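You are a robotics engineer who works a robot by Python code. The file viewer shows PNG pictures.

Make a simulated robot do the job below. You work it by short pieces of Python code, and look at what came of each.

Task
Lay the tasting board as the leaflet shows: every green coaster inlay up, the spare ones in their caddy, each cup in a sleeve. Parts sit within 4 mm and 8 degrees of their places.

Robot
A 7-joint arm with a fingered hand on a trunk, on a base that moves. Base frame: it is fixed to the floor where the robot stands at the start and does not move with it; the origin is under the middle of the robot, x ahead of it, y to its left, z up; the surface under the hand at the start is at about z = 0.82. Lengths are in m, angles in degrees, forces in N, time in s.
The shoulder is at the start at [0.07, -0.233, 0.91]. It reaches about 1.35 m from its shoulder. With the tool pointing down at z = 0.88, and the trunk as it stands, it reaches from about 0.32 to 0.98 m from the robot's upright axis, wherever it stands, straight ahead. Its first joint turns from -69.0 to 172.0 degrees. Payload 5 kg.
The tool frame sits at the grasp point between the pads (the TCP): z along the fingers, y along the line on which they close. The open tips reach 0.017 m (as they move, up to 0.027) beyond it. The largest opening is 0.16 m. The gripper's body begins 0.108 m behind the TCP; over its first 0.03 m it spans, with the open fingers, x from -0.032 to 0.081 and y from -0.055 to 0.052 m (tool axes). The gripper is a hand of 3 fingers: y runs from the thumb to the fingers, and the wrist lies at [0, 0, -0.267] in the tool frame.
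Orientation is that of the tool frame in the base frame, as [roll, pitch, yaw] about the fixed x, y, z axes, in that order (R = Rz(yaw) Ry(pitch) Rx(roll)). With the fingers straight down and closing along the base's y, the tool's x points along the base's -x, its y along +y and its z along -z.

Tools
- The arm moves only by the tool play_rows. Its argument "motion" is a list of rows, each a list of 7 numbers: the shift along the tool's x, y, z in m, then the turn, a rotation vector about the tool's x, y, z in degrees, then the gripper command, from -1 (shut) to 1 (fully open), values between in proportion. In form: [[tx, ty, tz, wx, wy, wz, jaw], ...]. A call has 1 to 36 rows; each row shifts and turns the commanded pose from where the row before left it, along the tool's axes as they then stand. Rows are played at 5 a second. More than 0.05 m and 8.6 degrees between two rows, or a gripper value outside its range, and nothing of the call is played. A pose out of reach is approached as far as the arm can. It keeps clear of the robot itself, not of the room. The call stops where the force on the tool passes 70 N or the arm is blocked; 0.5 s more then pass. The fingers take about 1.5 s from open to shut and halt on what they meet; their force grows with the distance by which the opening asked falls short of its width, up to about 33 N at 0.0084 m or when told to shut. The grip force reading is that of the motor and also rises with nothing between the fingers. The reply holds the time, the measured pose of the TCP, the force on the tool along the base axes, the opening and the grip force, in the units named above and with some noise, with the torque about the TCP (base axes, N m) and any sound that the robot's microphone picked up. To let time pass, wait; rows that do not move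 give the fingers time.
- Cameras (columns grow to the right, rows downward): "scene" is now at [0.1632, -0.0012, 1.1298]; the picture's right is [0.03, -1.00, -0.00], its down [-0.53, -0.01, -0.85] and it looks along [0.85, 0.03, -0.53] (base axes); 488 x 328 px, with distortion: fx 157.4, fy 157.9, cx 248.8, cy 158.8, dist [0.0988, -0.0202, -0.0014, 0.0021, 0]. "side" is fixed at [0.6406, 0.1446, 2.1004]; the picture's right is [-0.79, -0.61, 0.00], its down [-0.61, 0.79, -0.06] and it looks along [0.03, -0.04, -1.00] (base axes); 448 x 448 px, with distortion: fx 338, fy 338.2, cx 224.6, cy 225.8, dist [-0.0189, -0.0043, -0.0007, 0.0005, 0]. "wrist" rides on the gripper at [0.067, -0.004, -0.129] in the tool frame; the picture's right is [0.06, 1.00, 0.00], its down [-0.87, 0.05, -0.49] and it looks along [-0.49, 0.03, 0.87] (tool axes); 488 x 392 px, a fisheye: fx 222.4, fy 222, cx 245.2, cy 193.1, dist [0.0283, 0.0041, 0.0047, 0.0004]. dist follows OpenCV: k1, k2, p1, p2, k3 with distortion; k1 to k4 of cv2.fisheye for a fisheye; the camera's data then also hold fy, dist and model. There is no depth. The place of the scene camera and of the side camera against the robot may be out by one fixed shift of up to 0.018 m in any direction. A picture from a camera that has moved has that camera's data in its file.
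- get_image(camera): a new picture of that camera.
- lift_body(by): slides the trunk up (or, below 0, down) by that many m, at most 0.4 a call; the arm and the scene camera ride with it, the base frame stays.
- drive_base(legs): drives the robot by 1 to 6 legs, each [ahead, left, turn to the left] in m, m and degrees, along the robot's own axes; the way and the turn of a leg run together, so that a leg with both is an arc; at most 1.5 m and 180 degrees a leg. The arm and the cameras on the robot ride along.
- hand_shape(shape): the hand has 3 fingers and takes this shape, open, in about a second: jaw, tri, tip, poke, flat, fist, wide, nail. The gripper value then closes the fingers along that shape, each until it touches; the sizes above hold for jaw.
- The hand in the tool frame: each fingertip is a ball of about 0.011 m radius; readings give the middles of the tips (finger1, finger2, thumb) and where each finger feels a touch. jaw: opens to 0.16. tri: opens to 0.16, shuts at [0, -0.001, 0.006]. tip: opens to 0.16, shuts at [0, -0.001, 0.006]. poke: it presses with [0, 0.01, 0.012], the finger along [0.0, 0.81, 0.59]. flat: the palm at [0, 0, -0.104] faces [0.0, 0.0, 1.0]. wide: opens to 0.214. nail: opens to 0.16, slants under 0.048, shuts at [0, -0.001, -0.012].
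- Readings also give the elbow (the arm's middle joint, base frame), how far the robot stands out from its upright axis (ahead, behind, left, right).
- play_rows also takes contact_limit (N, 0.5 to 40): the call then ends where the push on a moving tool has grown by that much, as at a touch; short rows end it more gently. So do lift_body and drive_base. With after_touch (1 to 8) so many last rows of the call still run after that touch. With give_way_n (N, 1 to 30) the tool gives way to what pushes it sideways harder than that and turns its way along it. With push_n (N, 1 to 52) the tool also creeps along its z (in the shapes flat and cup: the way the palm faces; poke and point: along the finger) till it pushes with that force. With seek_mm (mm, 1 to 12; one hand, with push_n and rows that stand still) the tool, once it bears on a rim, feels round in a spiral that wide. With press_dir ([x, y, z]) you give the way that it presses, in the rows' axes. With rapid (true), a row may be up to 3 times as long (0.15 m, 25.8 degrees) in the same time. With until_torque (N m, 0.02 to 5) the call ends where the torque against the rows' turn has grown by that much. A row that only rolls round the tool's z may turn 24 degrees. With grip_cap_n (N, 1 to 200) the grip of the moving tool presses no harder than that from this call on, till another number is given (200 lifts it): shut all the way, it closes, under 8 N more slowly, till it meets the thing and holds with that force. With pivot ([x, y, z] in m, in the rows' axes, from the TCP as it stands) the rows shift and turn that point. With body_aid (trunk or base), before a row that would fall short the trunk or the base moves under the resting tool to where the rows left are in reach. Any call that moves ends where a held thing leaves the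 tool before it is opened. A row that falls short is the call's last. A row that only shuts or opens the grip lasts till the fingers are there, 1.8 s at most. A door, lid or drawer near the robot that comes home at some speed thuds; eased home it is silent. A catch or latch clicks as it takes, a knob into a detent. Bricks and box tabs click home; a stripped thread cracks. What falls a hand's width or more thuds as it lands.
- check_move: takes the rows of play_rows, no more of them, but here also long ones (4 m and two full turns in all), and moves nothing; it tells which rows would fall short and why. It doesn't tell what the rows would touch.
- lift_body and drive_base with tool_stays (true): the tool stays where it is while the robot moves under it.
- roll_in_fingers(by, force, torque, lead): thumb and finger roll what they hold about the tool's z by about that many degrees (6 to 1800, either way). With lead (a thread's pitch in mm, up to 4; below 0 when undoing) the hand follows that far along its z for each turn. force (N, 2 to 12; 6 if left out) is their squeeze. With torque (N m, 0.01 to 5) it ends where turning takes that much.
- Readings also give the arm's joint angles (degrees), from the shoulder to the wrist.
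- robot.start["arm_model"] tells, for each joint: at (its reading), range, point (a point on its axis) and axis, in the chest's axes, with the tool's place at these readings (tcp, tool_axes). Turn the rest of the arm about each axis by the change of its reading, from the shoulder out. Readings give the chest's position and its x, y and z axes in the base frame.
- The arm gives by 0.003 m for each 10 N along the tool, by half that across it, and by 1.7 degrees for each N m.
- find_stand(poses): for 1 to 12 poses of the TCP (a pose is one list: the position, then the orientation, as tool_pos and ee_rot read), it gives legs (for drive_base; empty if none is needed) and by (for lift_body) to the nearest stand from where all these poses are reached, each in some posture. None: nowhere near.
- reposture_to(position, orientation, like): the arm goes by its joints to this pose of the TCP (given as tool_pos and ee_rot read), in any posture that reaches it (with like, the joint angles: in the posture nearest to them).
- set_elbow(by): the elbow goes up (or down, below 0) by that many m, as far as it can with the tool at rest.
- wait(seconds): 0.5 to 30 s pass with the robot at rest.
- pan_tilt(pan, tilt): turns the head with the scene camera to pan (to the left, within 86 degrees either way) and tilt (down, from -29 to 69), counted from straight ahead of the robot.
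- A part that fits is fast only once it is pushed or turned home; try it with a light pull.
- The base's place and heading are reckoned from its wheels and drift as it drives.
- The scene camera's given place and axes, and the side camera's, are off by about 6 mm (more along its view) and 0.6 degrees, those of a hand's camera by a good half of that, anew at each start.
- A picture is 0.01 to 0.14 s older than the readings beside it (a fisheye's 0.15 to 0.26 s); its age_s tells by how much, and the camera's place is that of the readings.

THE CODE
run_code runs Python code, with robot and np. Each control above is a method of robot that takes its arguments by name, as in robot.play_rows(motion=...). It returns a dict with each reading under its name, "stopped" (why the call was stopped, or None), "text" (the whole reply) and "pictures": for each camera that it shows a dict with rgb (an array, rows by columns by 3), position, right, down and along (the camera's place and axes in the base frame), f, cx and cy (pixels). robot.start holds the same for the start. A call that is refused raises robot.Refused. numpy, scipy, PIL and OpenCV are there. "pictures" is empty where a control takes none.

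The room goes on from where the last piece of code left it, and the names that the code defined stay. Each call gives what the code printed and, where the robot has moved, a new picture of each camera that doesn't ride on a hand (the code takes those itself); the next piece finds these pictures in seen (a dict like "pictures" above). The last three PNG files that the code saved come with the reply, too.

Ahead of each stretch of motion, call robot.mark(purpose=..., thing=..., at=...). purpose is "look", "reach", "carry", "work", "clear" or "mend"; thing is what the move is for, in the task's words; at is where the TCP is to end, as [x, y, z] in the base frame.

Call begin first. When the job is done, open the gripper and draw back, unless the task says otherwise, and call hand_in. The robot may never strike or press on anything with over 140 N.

Request:
begin()

```text
The code runs in /workdir/runs/start0.
time_s: 0.0
tool_pos: [0.656, -0.4605, 1.0507]
ee_rot: [179.8, 0.4, 180.0]
contact_force: [-0.4, 0.0, -0.6]
torque: [-0.01, -0.02, 0.02]
grip_width: 0.16
finger_force: 0.2
shape: jaw
fingertips: [[0.015, 0.0901, 0.0071], [-0.0148, 0.0906, 0.0064], [-0.0002, -0.0919, 0.0049]]
joint angles: [-13.2, 146.8, 23.9, 94.3, -83.8, 54.1, 27.4]
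elbow: [0.2102, -0.5274, 1.3678]
trunk travel left (down, up): [-0.3, 0.64]
robot x, y, heading: [0.0005, -0.0018, -0.2]
stands out: [0.712, 0.28, 0.28, 0.631]
chest position: [0.003, -0.0038, 0.9098]
chest axes: [[1.0, 0.0, -0.003], [0.0, 1.0, 0.0044], [0.003, -0.0044, 1.0]]
head pan, tilt: [2.0, 32.0]
at 0 s; pictures: scene, side
```

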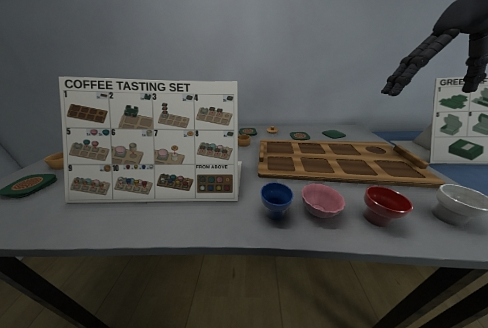

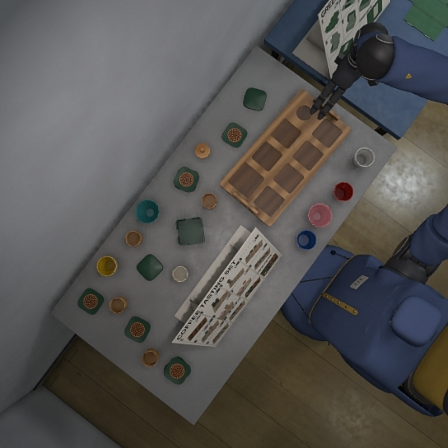

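```python
import cv2, os
from PIL import Image
print(robot.start.keys())
for k,v in robot.start.items():
    if k not in('pictures','text'): print(k, v)
P=robot.start['pictures']
for k,v in P.items():
    print(k,{a:b for a,b in v.items() if a!='rgb'})
def up(img,box=None,s=4,name='a.png'):
    if box is not None:
        x0,y0,x1,y1=box; img=img[y0:y1,x0:x1]
    o=cv2.resize(img,None,fx=s,fy=s,interpolation=cv2.INTER_CUBIC)
    Image.fromarray(o).save(name); return o
up(P['scene']['rgb'],(50,70,250,210),7,'a.png')
up(P['side']['rgb'],(40,40,410,430),3.5,'b.png')
print(os.listdir('.'))
```

```text
dict_keys(['stopped', 'text', 'time_s', 'tool_pos', 'ee_rot', 'contact_force', 'torque', 'grip_width', 'finger_force', 'shape', 'fingertips', 'joint angles', 'elbow', 'trunk travel left (down, up)', 'robot x, y, heading', 'stands out', 'chest position', 'chest axes', 'head pan, tilt', 'pictures', 'arm_model'])
stopped None
time_s 0.0
tool_pos [0.656, -0.4605, 1.0507]
ee_rot [179.8, 0.4, 180.0]
contact_force [-0.4, 0.0, -0.6]
torque [-0.01, -0.02, 0.02]
grip_width 0.16
finger_force 0.2
shape jaw
fingertips [[0.015, 0.0901, 0.0071], [-0.0148, 0.0906, 0.0064], [-0.0002, -0.0919, 0.0049]]
joint angles [-13.2, 146.8, 23.9, 94.3, -83.8, 54.1, 27.4]
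elbow [0.2102, -0.5274, 1.3678]
trunk travel left (down, up) [-0.3, 0.64]
robot x, y, heading [0.0005, -0.0018, -0.2]
stands out [0.712, 0.28, 0.28, 0.631]
chest position [0.003, -0.0038, 0.9098]
chest axes [[1.0, 0.0, -0.003], [0.0, 1.0, 0.0044], [0.003, -0.0044, 1.0]]
head pan, tilt [2.0, 32.0]
arm_model {'at': [-13.22, 146.85, 23.89, 94.29, -83.77, 54.14, 27.4], 'range': [[-66.0, 170.0], [-23.0, 147.0], [-147.0, 147.0], [2.0, 144.0], [-84.0, 84.0], [-115.0, 115.0], [-172.0, 172.0]], 'point': [[0.0673, -0.1413, 0.0014], [0.0673, -0.2292, 0.0017], [0.0991, -0.3207, 0.1396], [0.2089, -0.5216, 0.4614], [0.6106, -0.3804, 0.4695], [0.6464, -0.4485, 0.4151], [0.6471, -0.4487, 0.3601]], 'axis': [[0.0, -1.0, 0.0044], [-0.9742, 0.001, 0.2258], [0.189, -0.5433, 0.818], [-0.2815, 0.768, 0.5752], [0.2588, -0.5165, 0.8163], [0.888, 0.4598, 0.0094], [0.013, -0.0047, -0.9999]], 'slides': [False, False, False, False, False, False, False], 'tcp': [0.6499, -0.4497, 0.1484], 'tool_axes': [[-0.9999, 0.0005, -0.013], [0.0005, 1.0, -0.0047], [0.013, -0.0047, -0.9999]]}
scene {'position': array([ 0.1632, -0.0012,  1.1298]), 'right': array([ 0.0342, -0.9994, -0.0045]), 'down': array([-0.5321, -0.0144, -0.8465]), 'along': array([ 0.846 ,  0.0313, -0.5323]), 'f': 157.4, 'cx': 248.8, 'cy': 158.8, 'fy': 157.9, 'dist': array([ 0.0988, -0.0202, -0.0014,  0.0021,  0.    ]), 'model': 'radial', 'age_s': 0.124}
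wrist {'position': array([ 0.5876, -0.4624,  1.1783]), 'right': array([-0.0626,  0.998 ,  0.0048]), 'down': array([0.865 , 0.0519, 0.499 ]), 'along': array([ 0.4977,  0.0353, -0.8665]), 'f': 222.4, 'cx': 245.2, 'cy': 193.1, 'fy': 222.0, 'dist': array([0.0283, 0.0041, 0.0047, 0.0004]), 'model': 'fisheye', 'age_s': 0.206}
side {'position': array([0.6406, 0.1446, 2.1004]), 'right': array([-0.791 , -0.6118,  0.    ]), 'down': array([-0.6108,  0.7898, -0.0565]), 'along': array([ 0.0345, -0.0447, -0.9984]), 'f': 338.0, 'cx': 224.6, 'cy': 225.8, 'fy': 338.2, 'dist': array([-0.0189, -0.0043, -0.0007,  0.0005,  0.    ]), 'model': 'radial', 'age_s': 0.119}
['now.json', '.link', '.new', 'a.png', '.mark', '.shown', 'printed.txt', 'pics', 'b.png']
at 0 s; pictures: a.png, b.png
```

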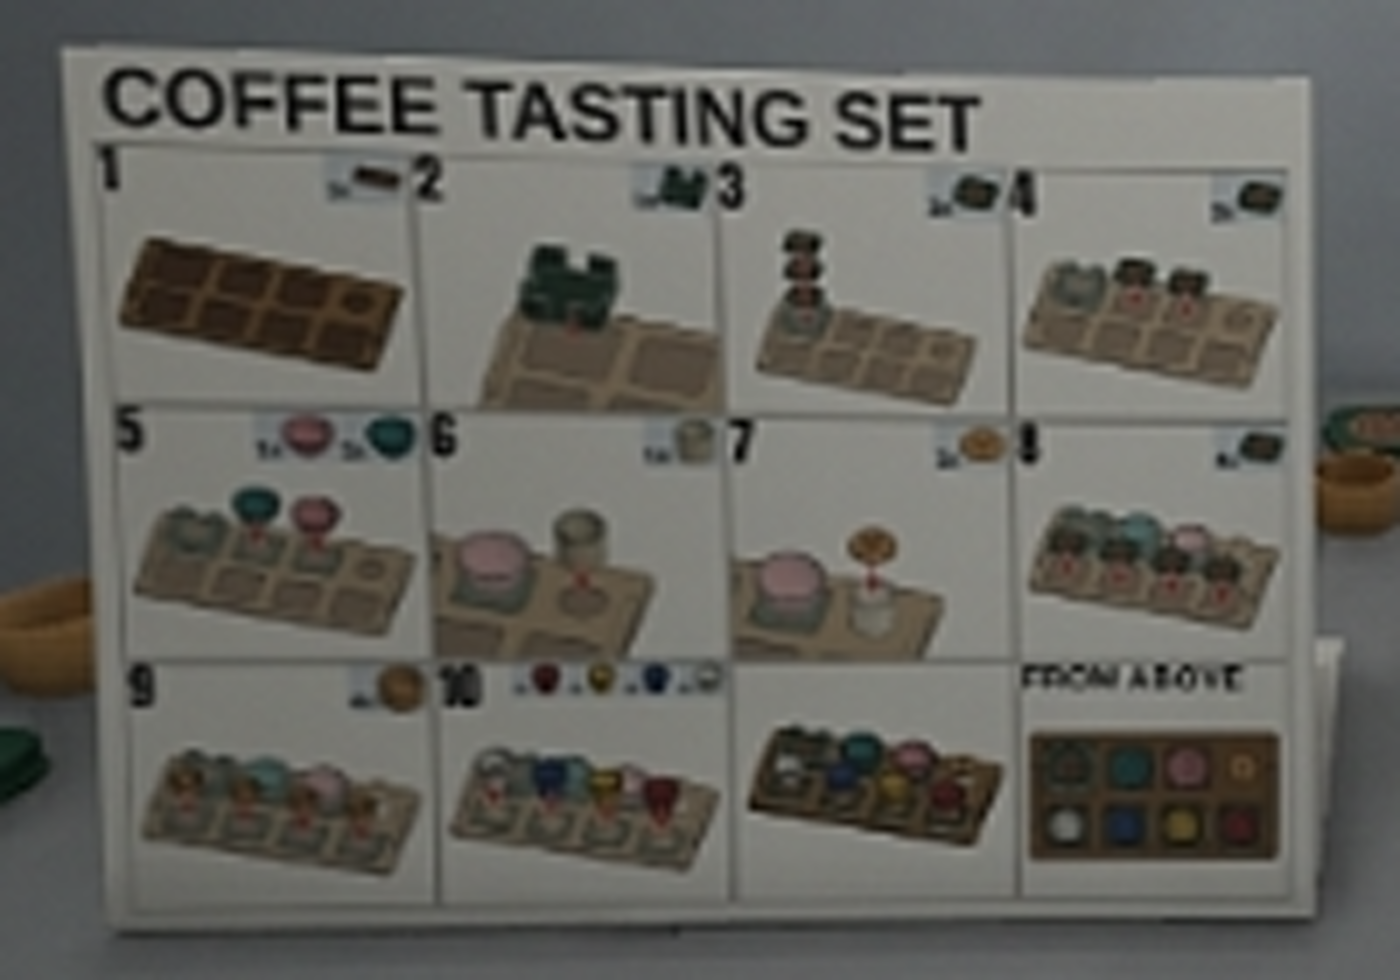

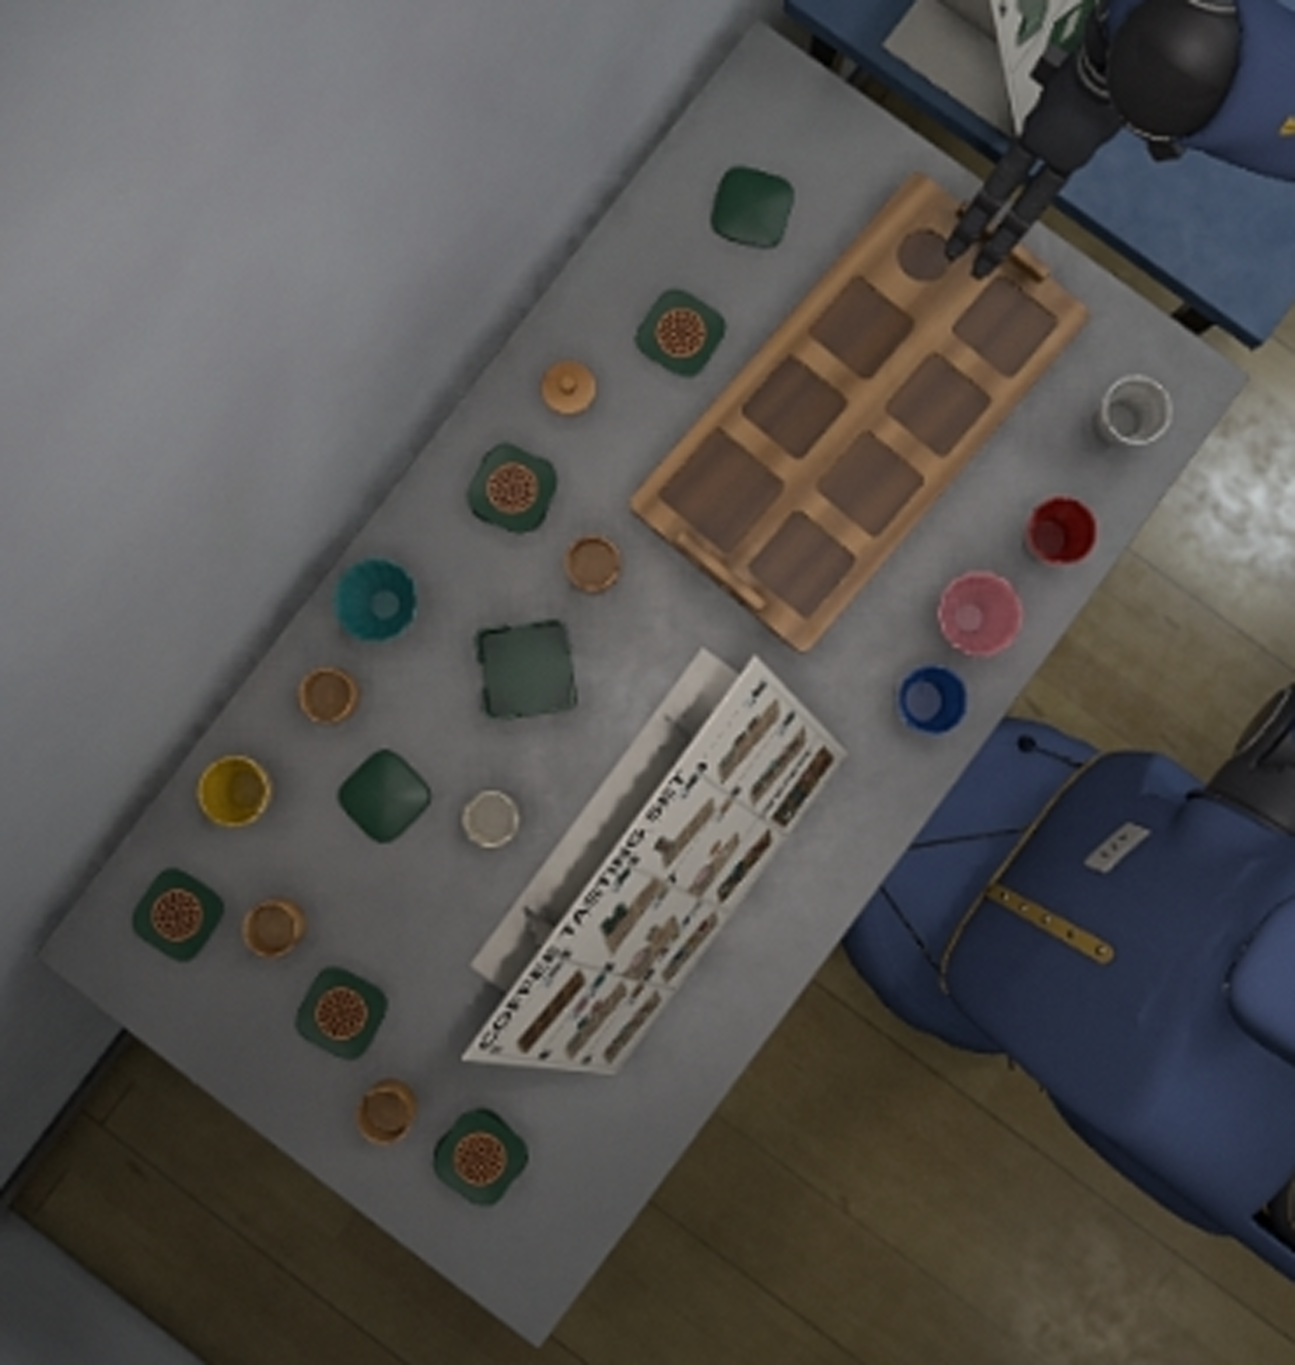

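```python
def grab(cam,n=1):
    ims=[]
    for i in range(n):
        r=robot.get_image(camera=cam); p=r['pictures'][cam]; ims.append(p['rgb'].astype(np.float32))
    p=dict(p); p['rgb']=np.clip(np.mean(ims,0),0,255).astype(np.uint8); p['f32']=np.mean(ims,0); p['r']=r
    return p
S0=grab('side',8); C0=grab('scene',8); W0=grab('wrist',4)
print(W0['r']['text'])
def gam(img,g=0.7,gain=1.0):
    return np.clip(255*((np.asarray(img,np.float32)*gain)/255)**g,0,255).astype(np.uint8)
up(gam(W0['rgb']),None,3,'a.png')
up(gam(C0['rgb']),None,3,'b.png')
up(gam(C0['rgb']),(55,85,245,205),8,'c.png')
```

```text
taken
at 0 s; pictures: a.png, b.png, c.png
```

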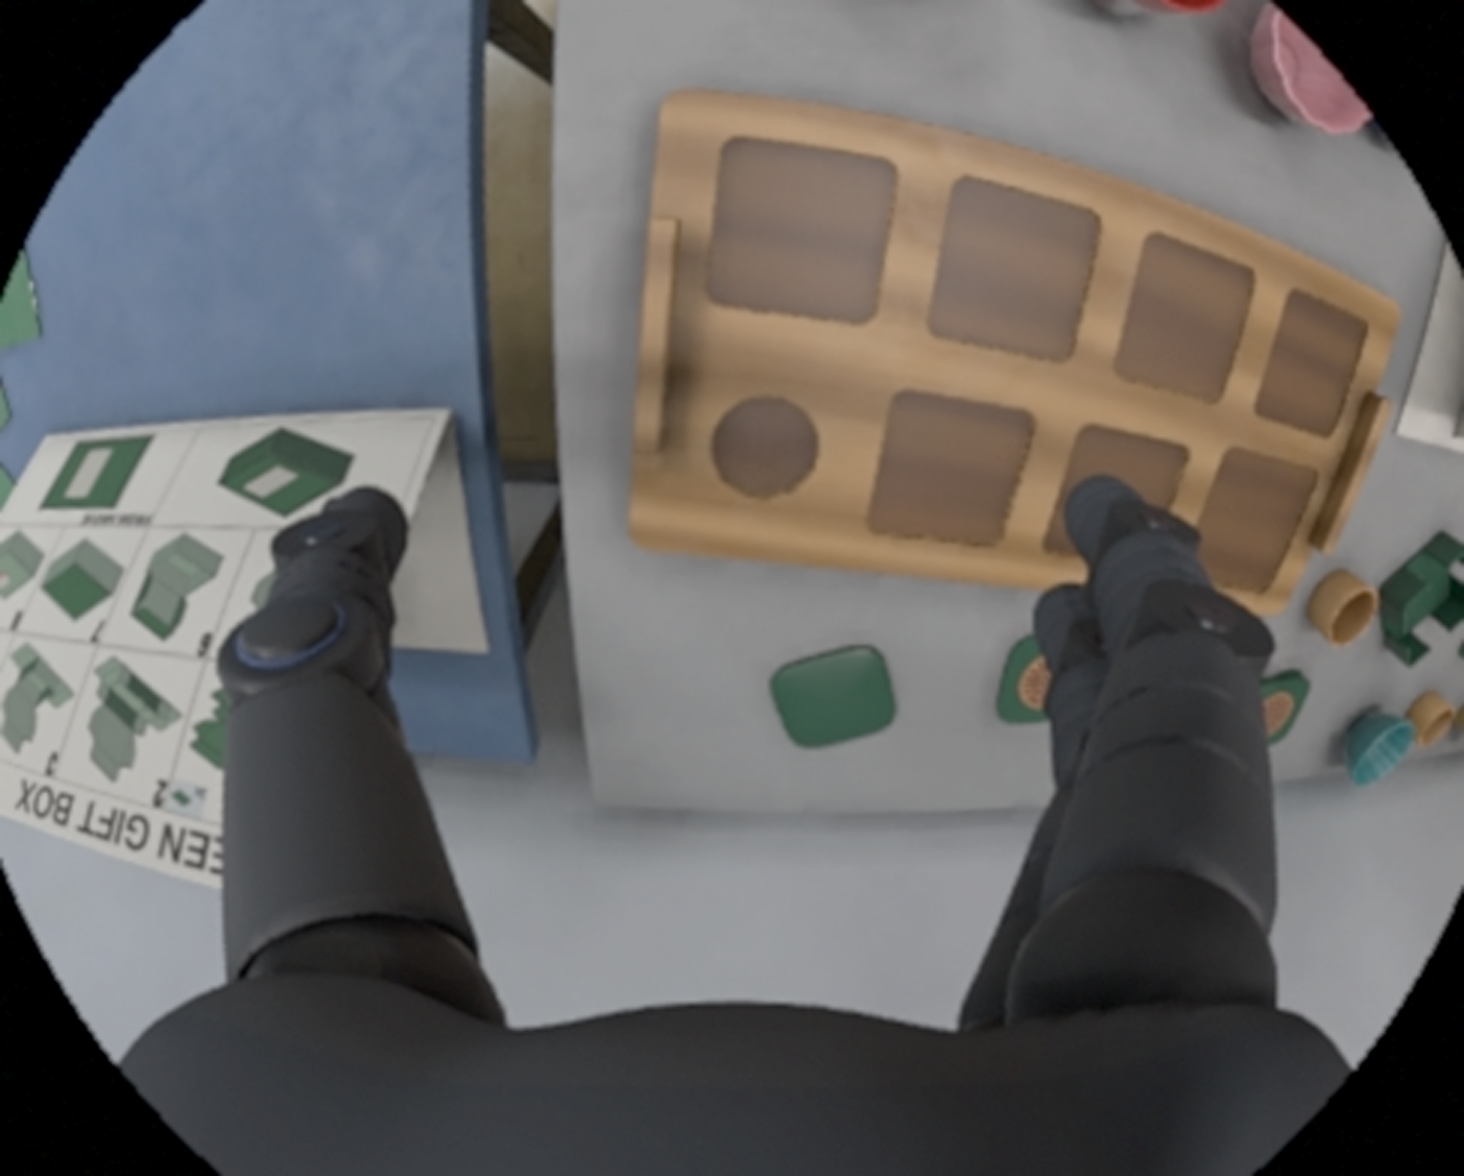

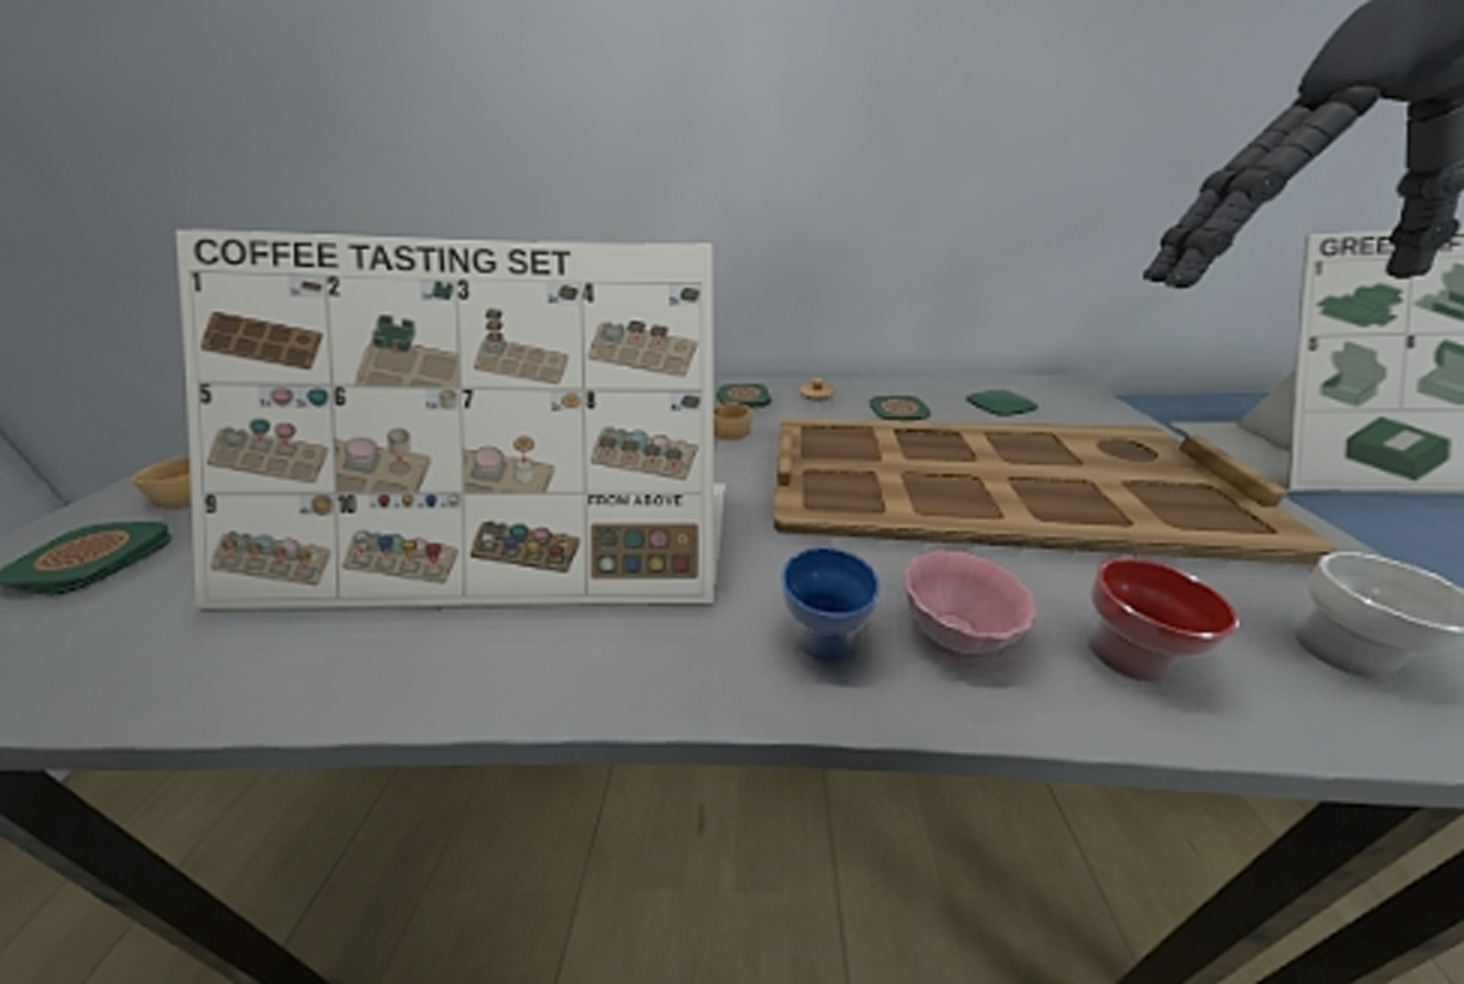

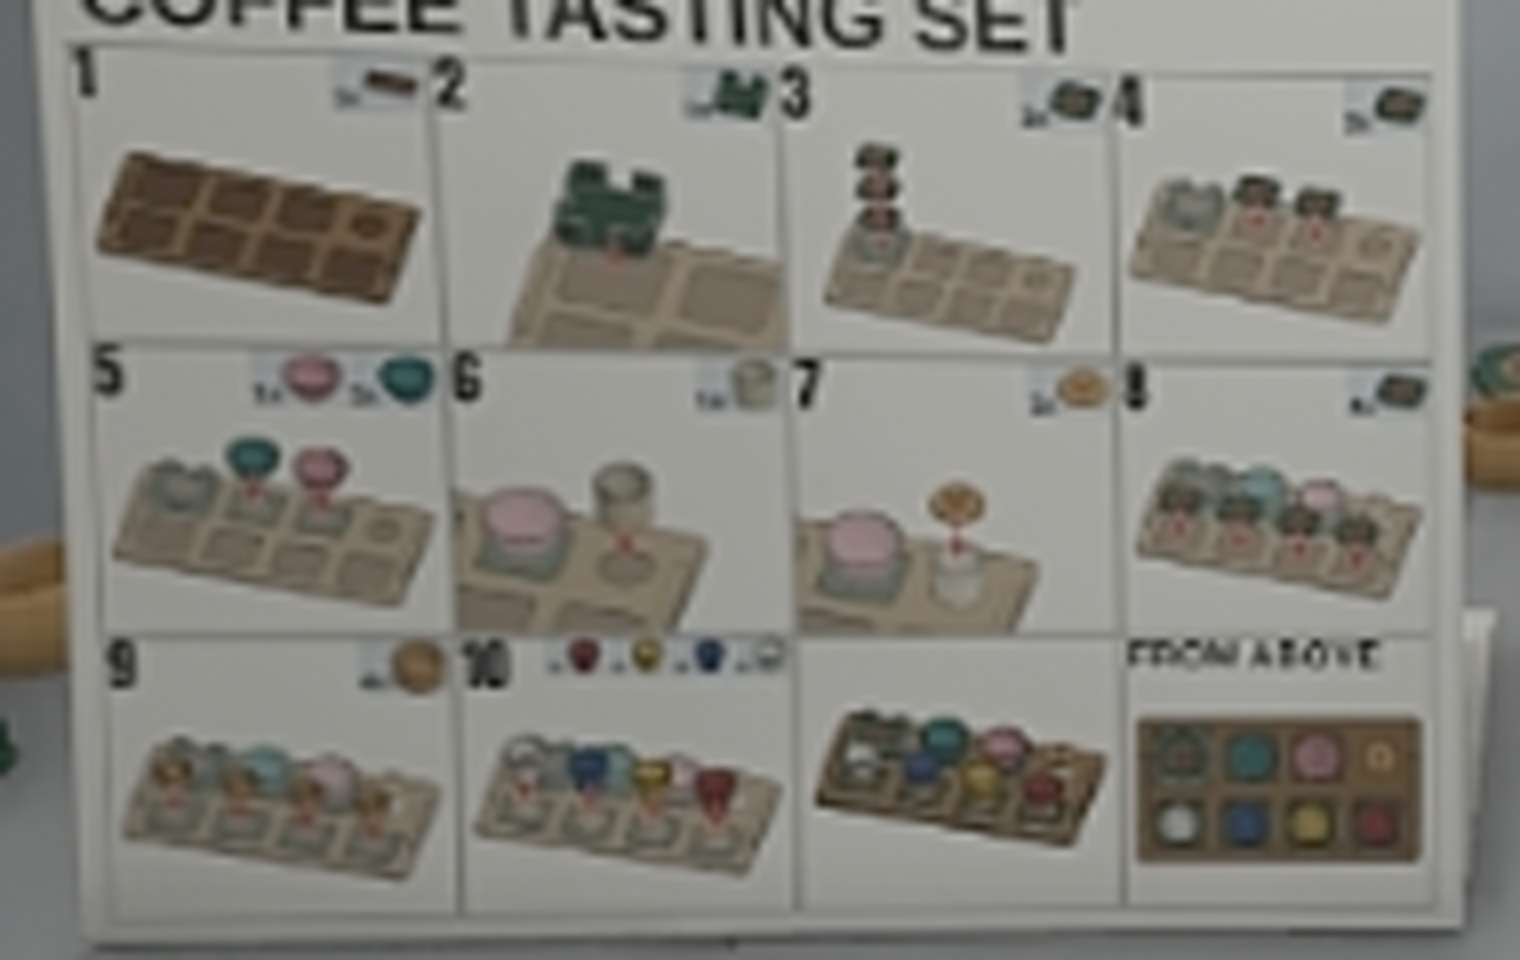

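```python
from scipy.spatial.transform import Rotation as Rot
from scipy.optimize import least_squares
np.set_printoptions(precision=4,suppress=True,linewidth=160)
def camR(p): 
    M=np.array([p['right'],p['down'],p['along']],float)
    U,_,Vt=np.linalg.svd(M); return U@Vt
def proj(p,X):
    X=np.asarray(X,float); sh=X.shape[:-1]; X=X.reshape(-1,3)
    Xc=(X-p['position'])@camR(p).T
    d=p['dist']
    if p['model']=='fisheye':
        r=np.hypot(Xc[:,0],Xc[:,1]); th=np.arctan2(r,Xc[:,2]); t2=th*th
        td=th*(1+d[0]*t2+d[1]*t2**2+d[2]*t2**3+d[3]*t2**4)
        s=td/np.maximum(r,1e-12); x=Xc[:,0]*s; y=Xc[:,1]*s
    else:
        z=np.maximum(Xc[:,2],1e-3); a=Xc[:,0]/z; b=Xc[:,1]/z; r2=a*a+b*b
        k=1+d[0]*r2+d[1]*r2**2+d[4]*r2**3
        x=a*k+2*d[2]*a*b+d[3]*(r2+2*a*a); y=b*k+d[2]*(r2+2*b*b)+2*d[3]*a*b
        bad=(r2>3.6)|(Xc[:,2]<1e-3); x[bad]=-100; y[bad]=-100
    return np.stack([p['f']*x+p['cx'],p['fy']*y+p['cy']],-1).reshape(*sh,2)
def ray(p,uv):
    uv=np.asarray(uv,float); sh=uv.shape[:-1]; uv=uv.reshape(-1,2)
    x=(uv[:,0]-p['cx'])/p['f']; y=(uv[:,1]-p['cy'])/p['fy']; d=p['dist']
    if p['model']=='fisheye':
        td=np.hypot(x,y); th=td.copy()
        for i in range(20):
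            t2=th*th; th=td/(1+d[0]*t2+d[1]*t2**2+d[2]*t2**3+d[3]*t2**4)
        s=np.sin(th)/np.maximum(td,1e-12); v=np.stack([x*s,y*s,np.cos(th)],-1)
    else:
        a=x.copy(); b=y.copy()
        for i in range(40):
            r2=a*a+b*b; k=1+d[0]*r2+d[1]*r2**2+d[4]*r2**3
            a=(x-2*d[2]*a*b-d[3]*(r2+2*a*a))/k; b=(y-d[2]*(r2+2*b*b)-2*d[3]*a*b)/k
        v=np.stack([a,b,np.ones_like(a)],-1); v/=np.linalg.norm(v,axis=1,keepdims=True)
    return (v@camR(p)).reshape(*sh,3)
def onz(p,uv,z):
    v=ray(p,uv); t=(z-p['position'][2])/v[...,2]
    return p['position']+v*t[...,None]
def ortho(p,z,xr,yr,res=0.001,g=0.7,grid=0.05,name=None,interp=cv2.INTER_CUBIC):
    # picture: up=+x, left=+y
    xs=np.arange(xr[1],xr[0],-res); ys=np.arange(yr[1],yr[0],-res)
    Y,X=np.meshgrid(ys,xs); uv=proj(p,np.stack([X,Y,np.full_like(X,z)],-1)).astype(np.float32)
    src=p.get('f32',p['rgb']).astype(np.float32)
    o=cv2.remap(src,uv[...,0],uv[...,1],interp); o=gam(np.clip(o,0,255),g)
    o=np.ascontiguousarray(o)
    if grid:
        for x in np.arange(np.ceil(xr[0]/grid)*grid,xr[1],grid):
            r=int(round((xr[1]-x)/res)); cv2.line(o,(0,r),(12,r),(255,255,0),1); cv2.putText(o,'%.2f'%x,(14,r+4),0,0.4,(255,255,0),1)
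            for y in np.arange(np.ceil(yr[0]/grid)*grid,yr[1],grid):
                c=int(round((yr[1]-y)/res)); cv2.drawMarker(o,(c,r),(255,255,0),cv2.MARKER_CROSS,5,1)
        for y in np.arange(np.ceil(yr[0]/grid)*grid,yr[1],grid):
            c=int(round((yr[1]-y)/res)); cv2.putText(o,'%.2f'%y,(c-16,12),0,0.4,(255,255,0),1)
    if name: Image.fromarray(o).save(name)
    return o
ortho(S0,0.82,(0.2,1.1),(-0.6,0.9),0.001,name='a.png')
ortho(C0,0.82,(0.2,1.1),(-0.6,0.9),0.001,name='b.png')
ortho(W0,0.82,(0.2,1.1),(-0.6,0.9),0.001,name='c.png');
```

```text
at 0 s; pictures: a.png, b.png, c.png
```

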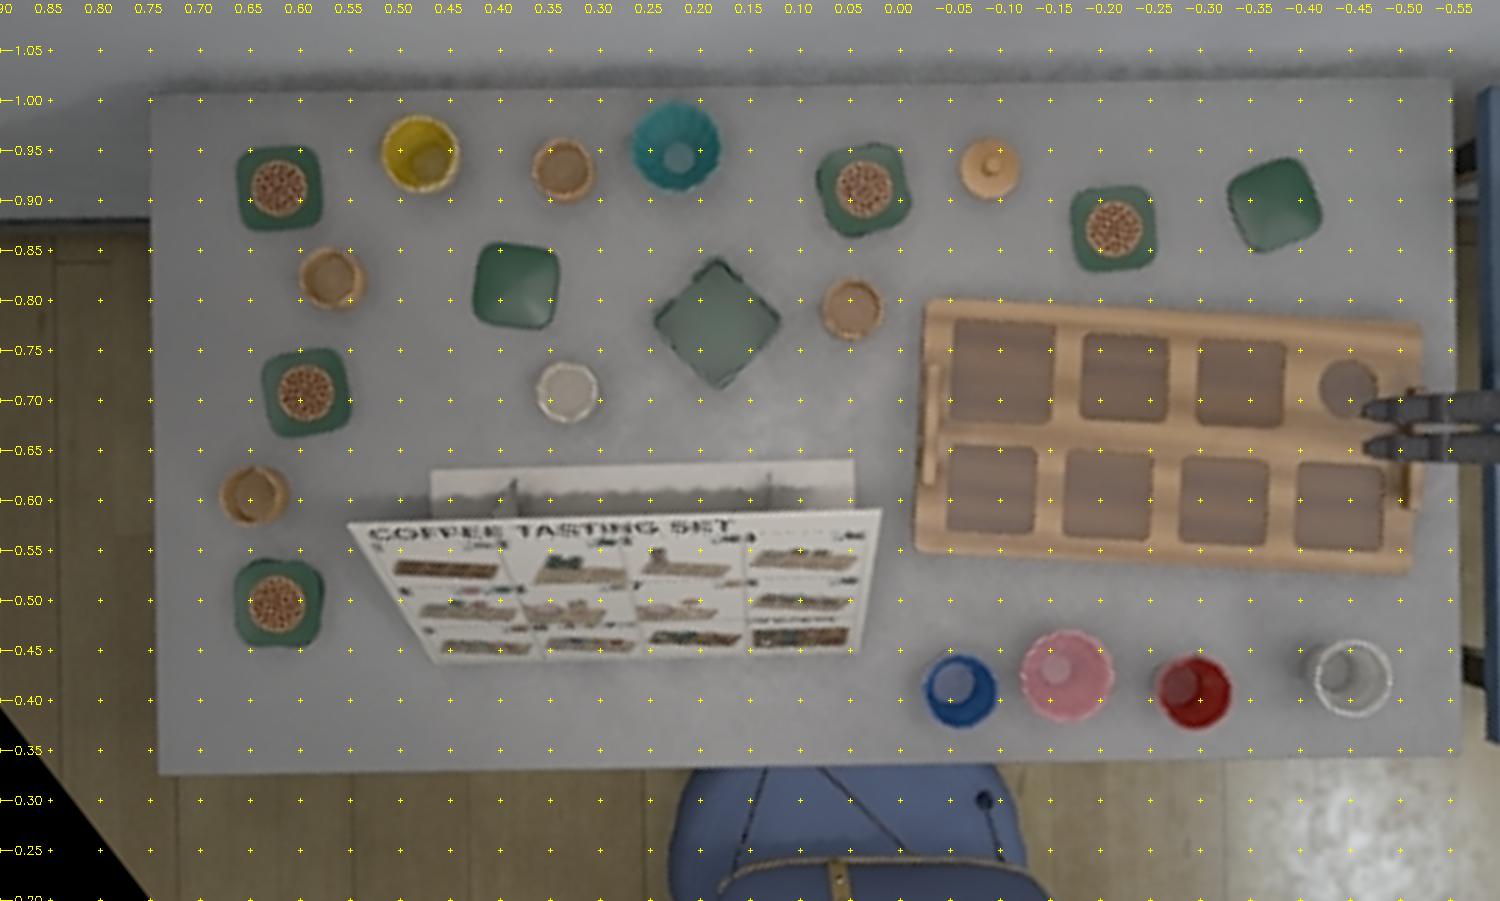

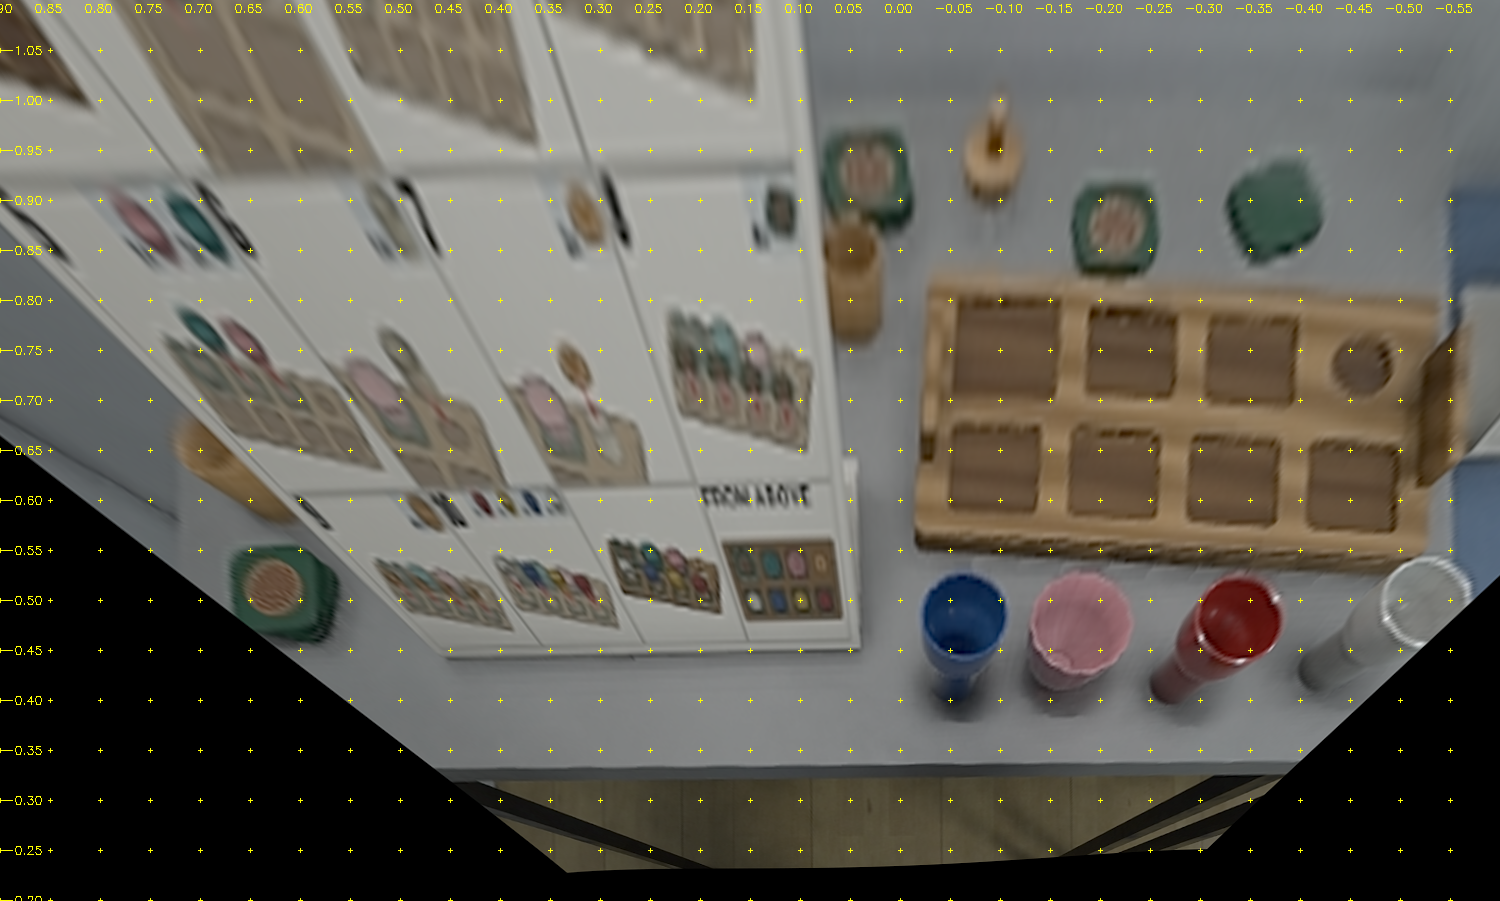

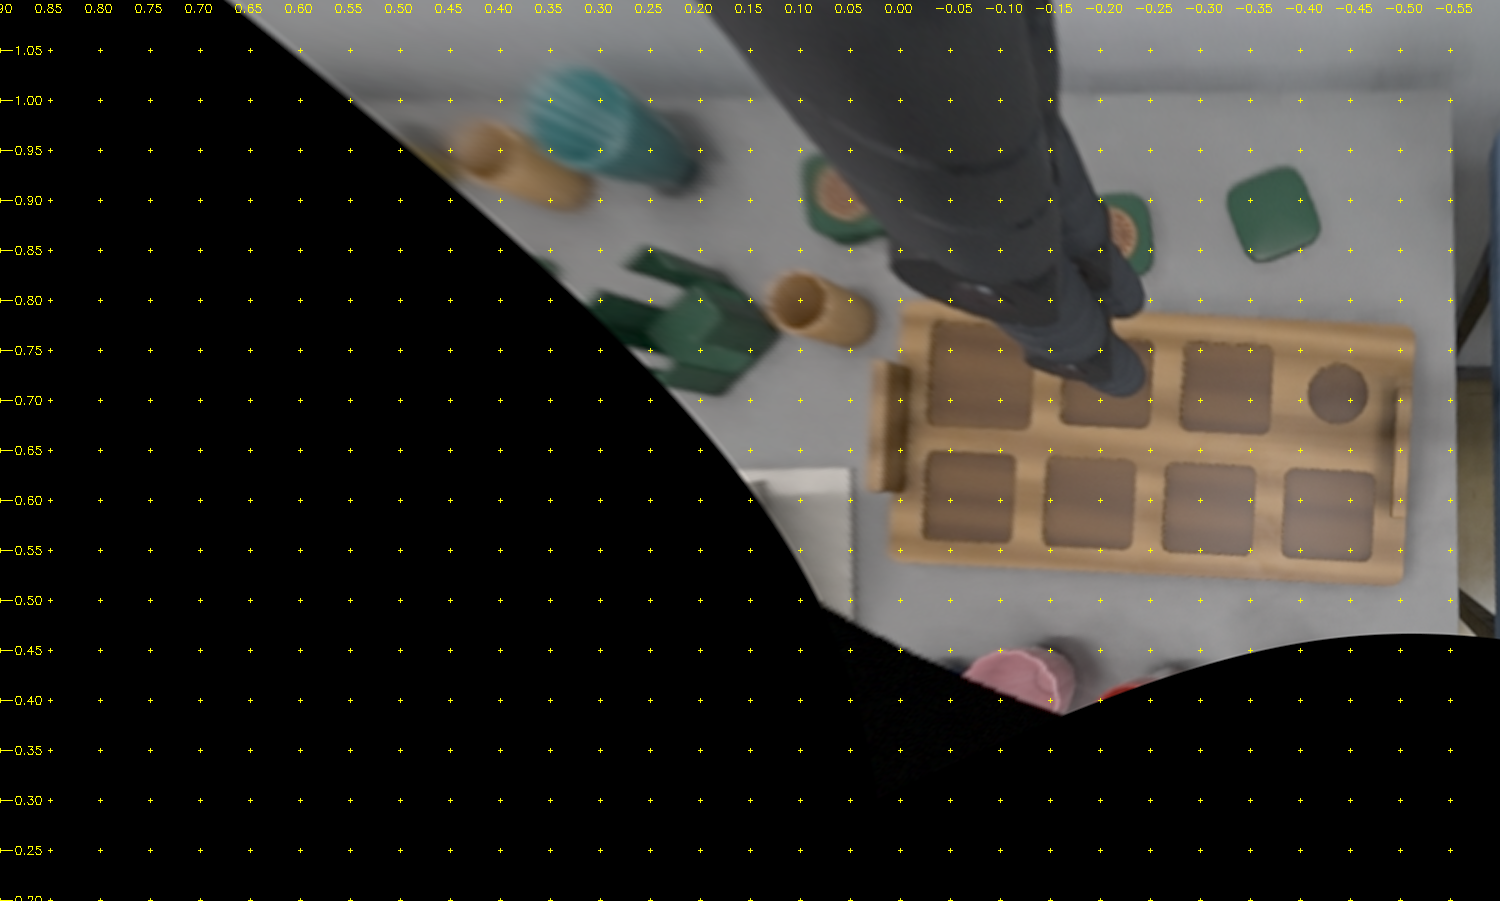

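```python
S0=grab('side',24)
def tile(ims,cols):
    h=max(i.shape[0] for i in ims); w=max(i.shape[1] for i in ims)
    rows=(len(ims)+cols-1)//cols; o=np.zeros((rows*h,cols*w,3),np.uint8)
    for k,i in enumerate(ims): o[k//cols*h:k//cols*h+i.shape[0],k%cols*w:k%cols*w+i.shape[1]]=i
    return o
def patch(p,c,z,half=0.07,res=0.0004,g=0.6,grid=0.02):
    return ortho(p,z,(c[0]-half,c[0]+half),(c[1]-half,c[1]+half),res,g,grid,interp=cv2.INTER_LANCZOS4)
cs=[(0.775,0.183),(0.912,0.621),(0.707,0.594),(0.497,0.622),(0.815,0.383),(0.910,0.036),(0.872,-0.213),(0.895,-0.374),(0.708,0.333),(0.932,-0.09),(0.79,0.047),(0.945,0.222)]
Image.fromarray(tile([patch(S0,c,0.826,grid=0) for c in cs],4)).save('a.png')
a=up(gam(W0['f32'],0.6),(420,160,488,270),8,'b.png')
b=up(gam(C0['f32'],0.6),(0,145,70,205),12,'b.png')
c=up(gam(C0['f32'],0.6),(232,118,352,152),12,'b.png')
o=np.zeros((880+410,1440,3),np.uint8); o[:880,:544]=a; o[:720,560:1400]=b; o[880:880+408,:1440]=c
Image.fromarray(o).save('b.png')
up(gam(C0['f32'],0.8),(108,90,156,132),24,'c.png');
```

```text
at 0 s; pictures: a.png, b.png, c.png
```

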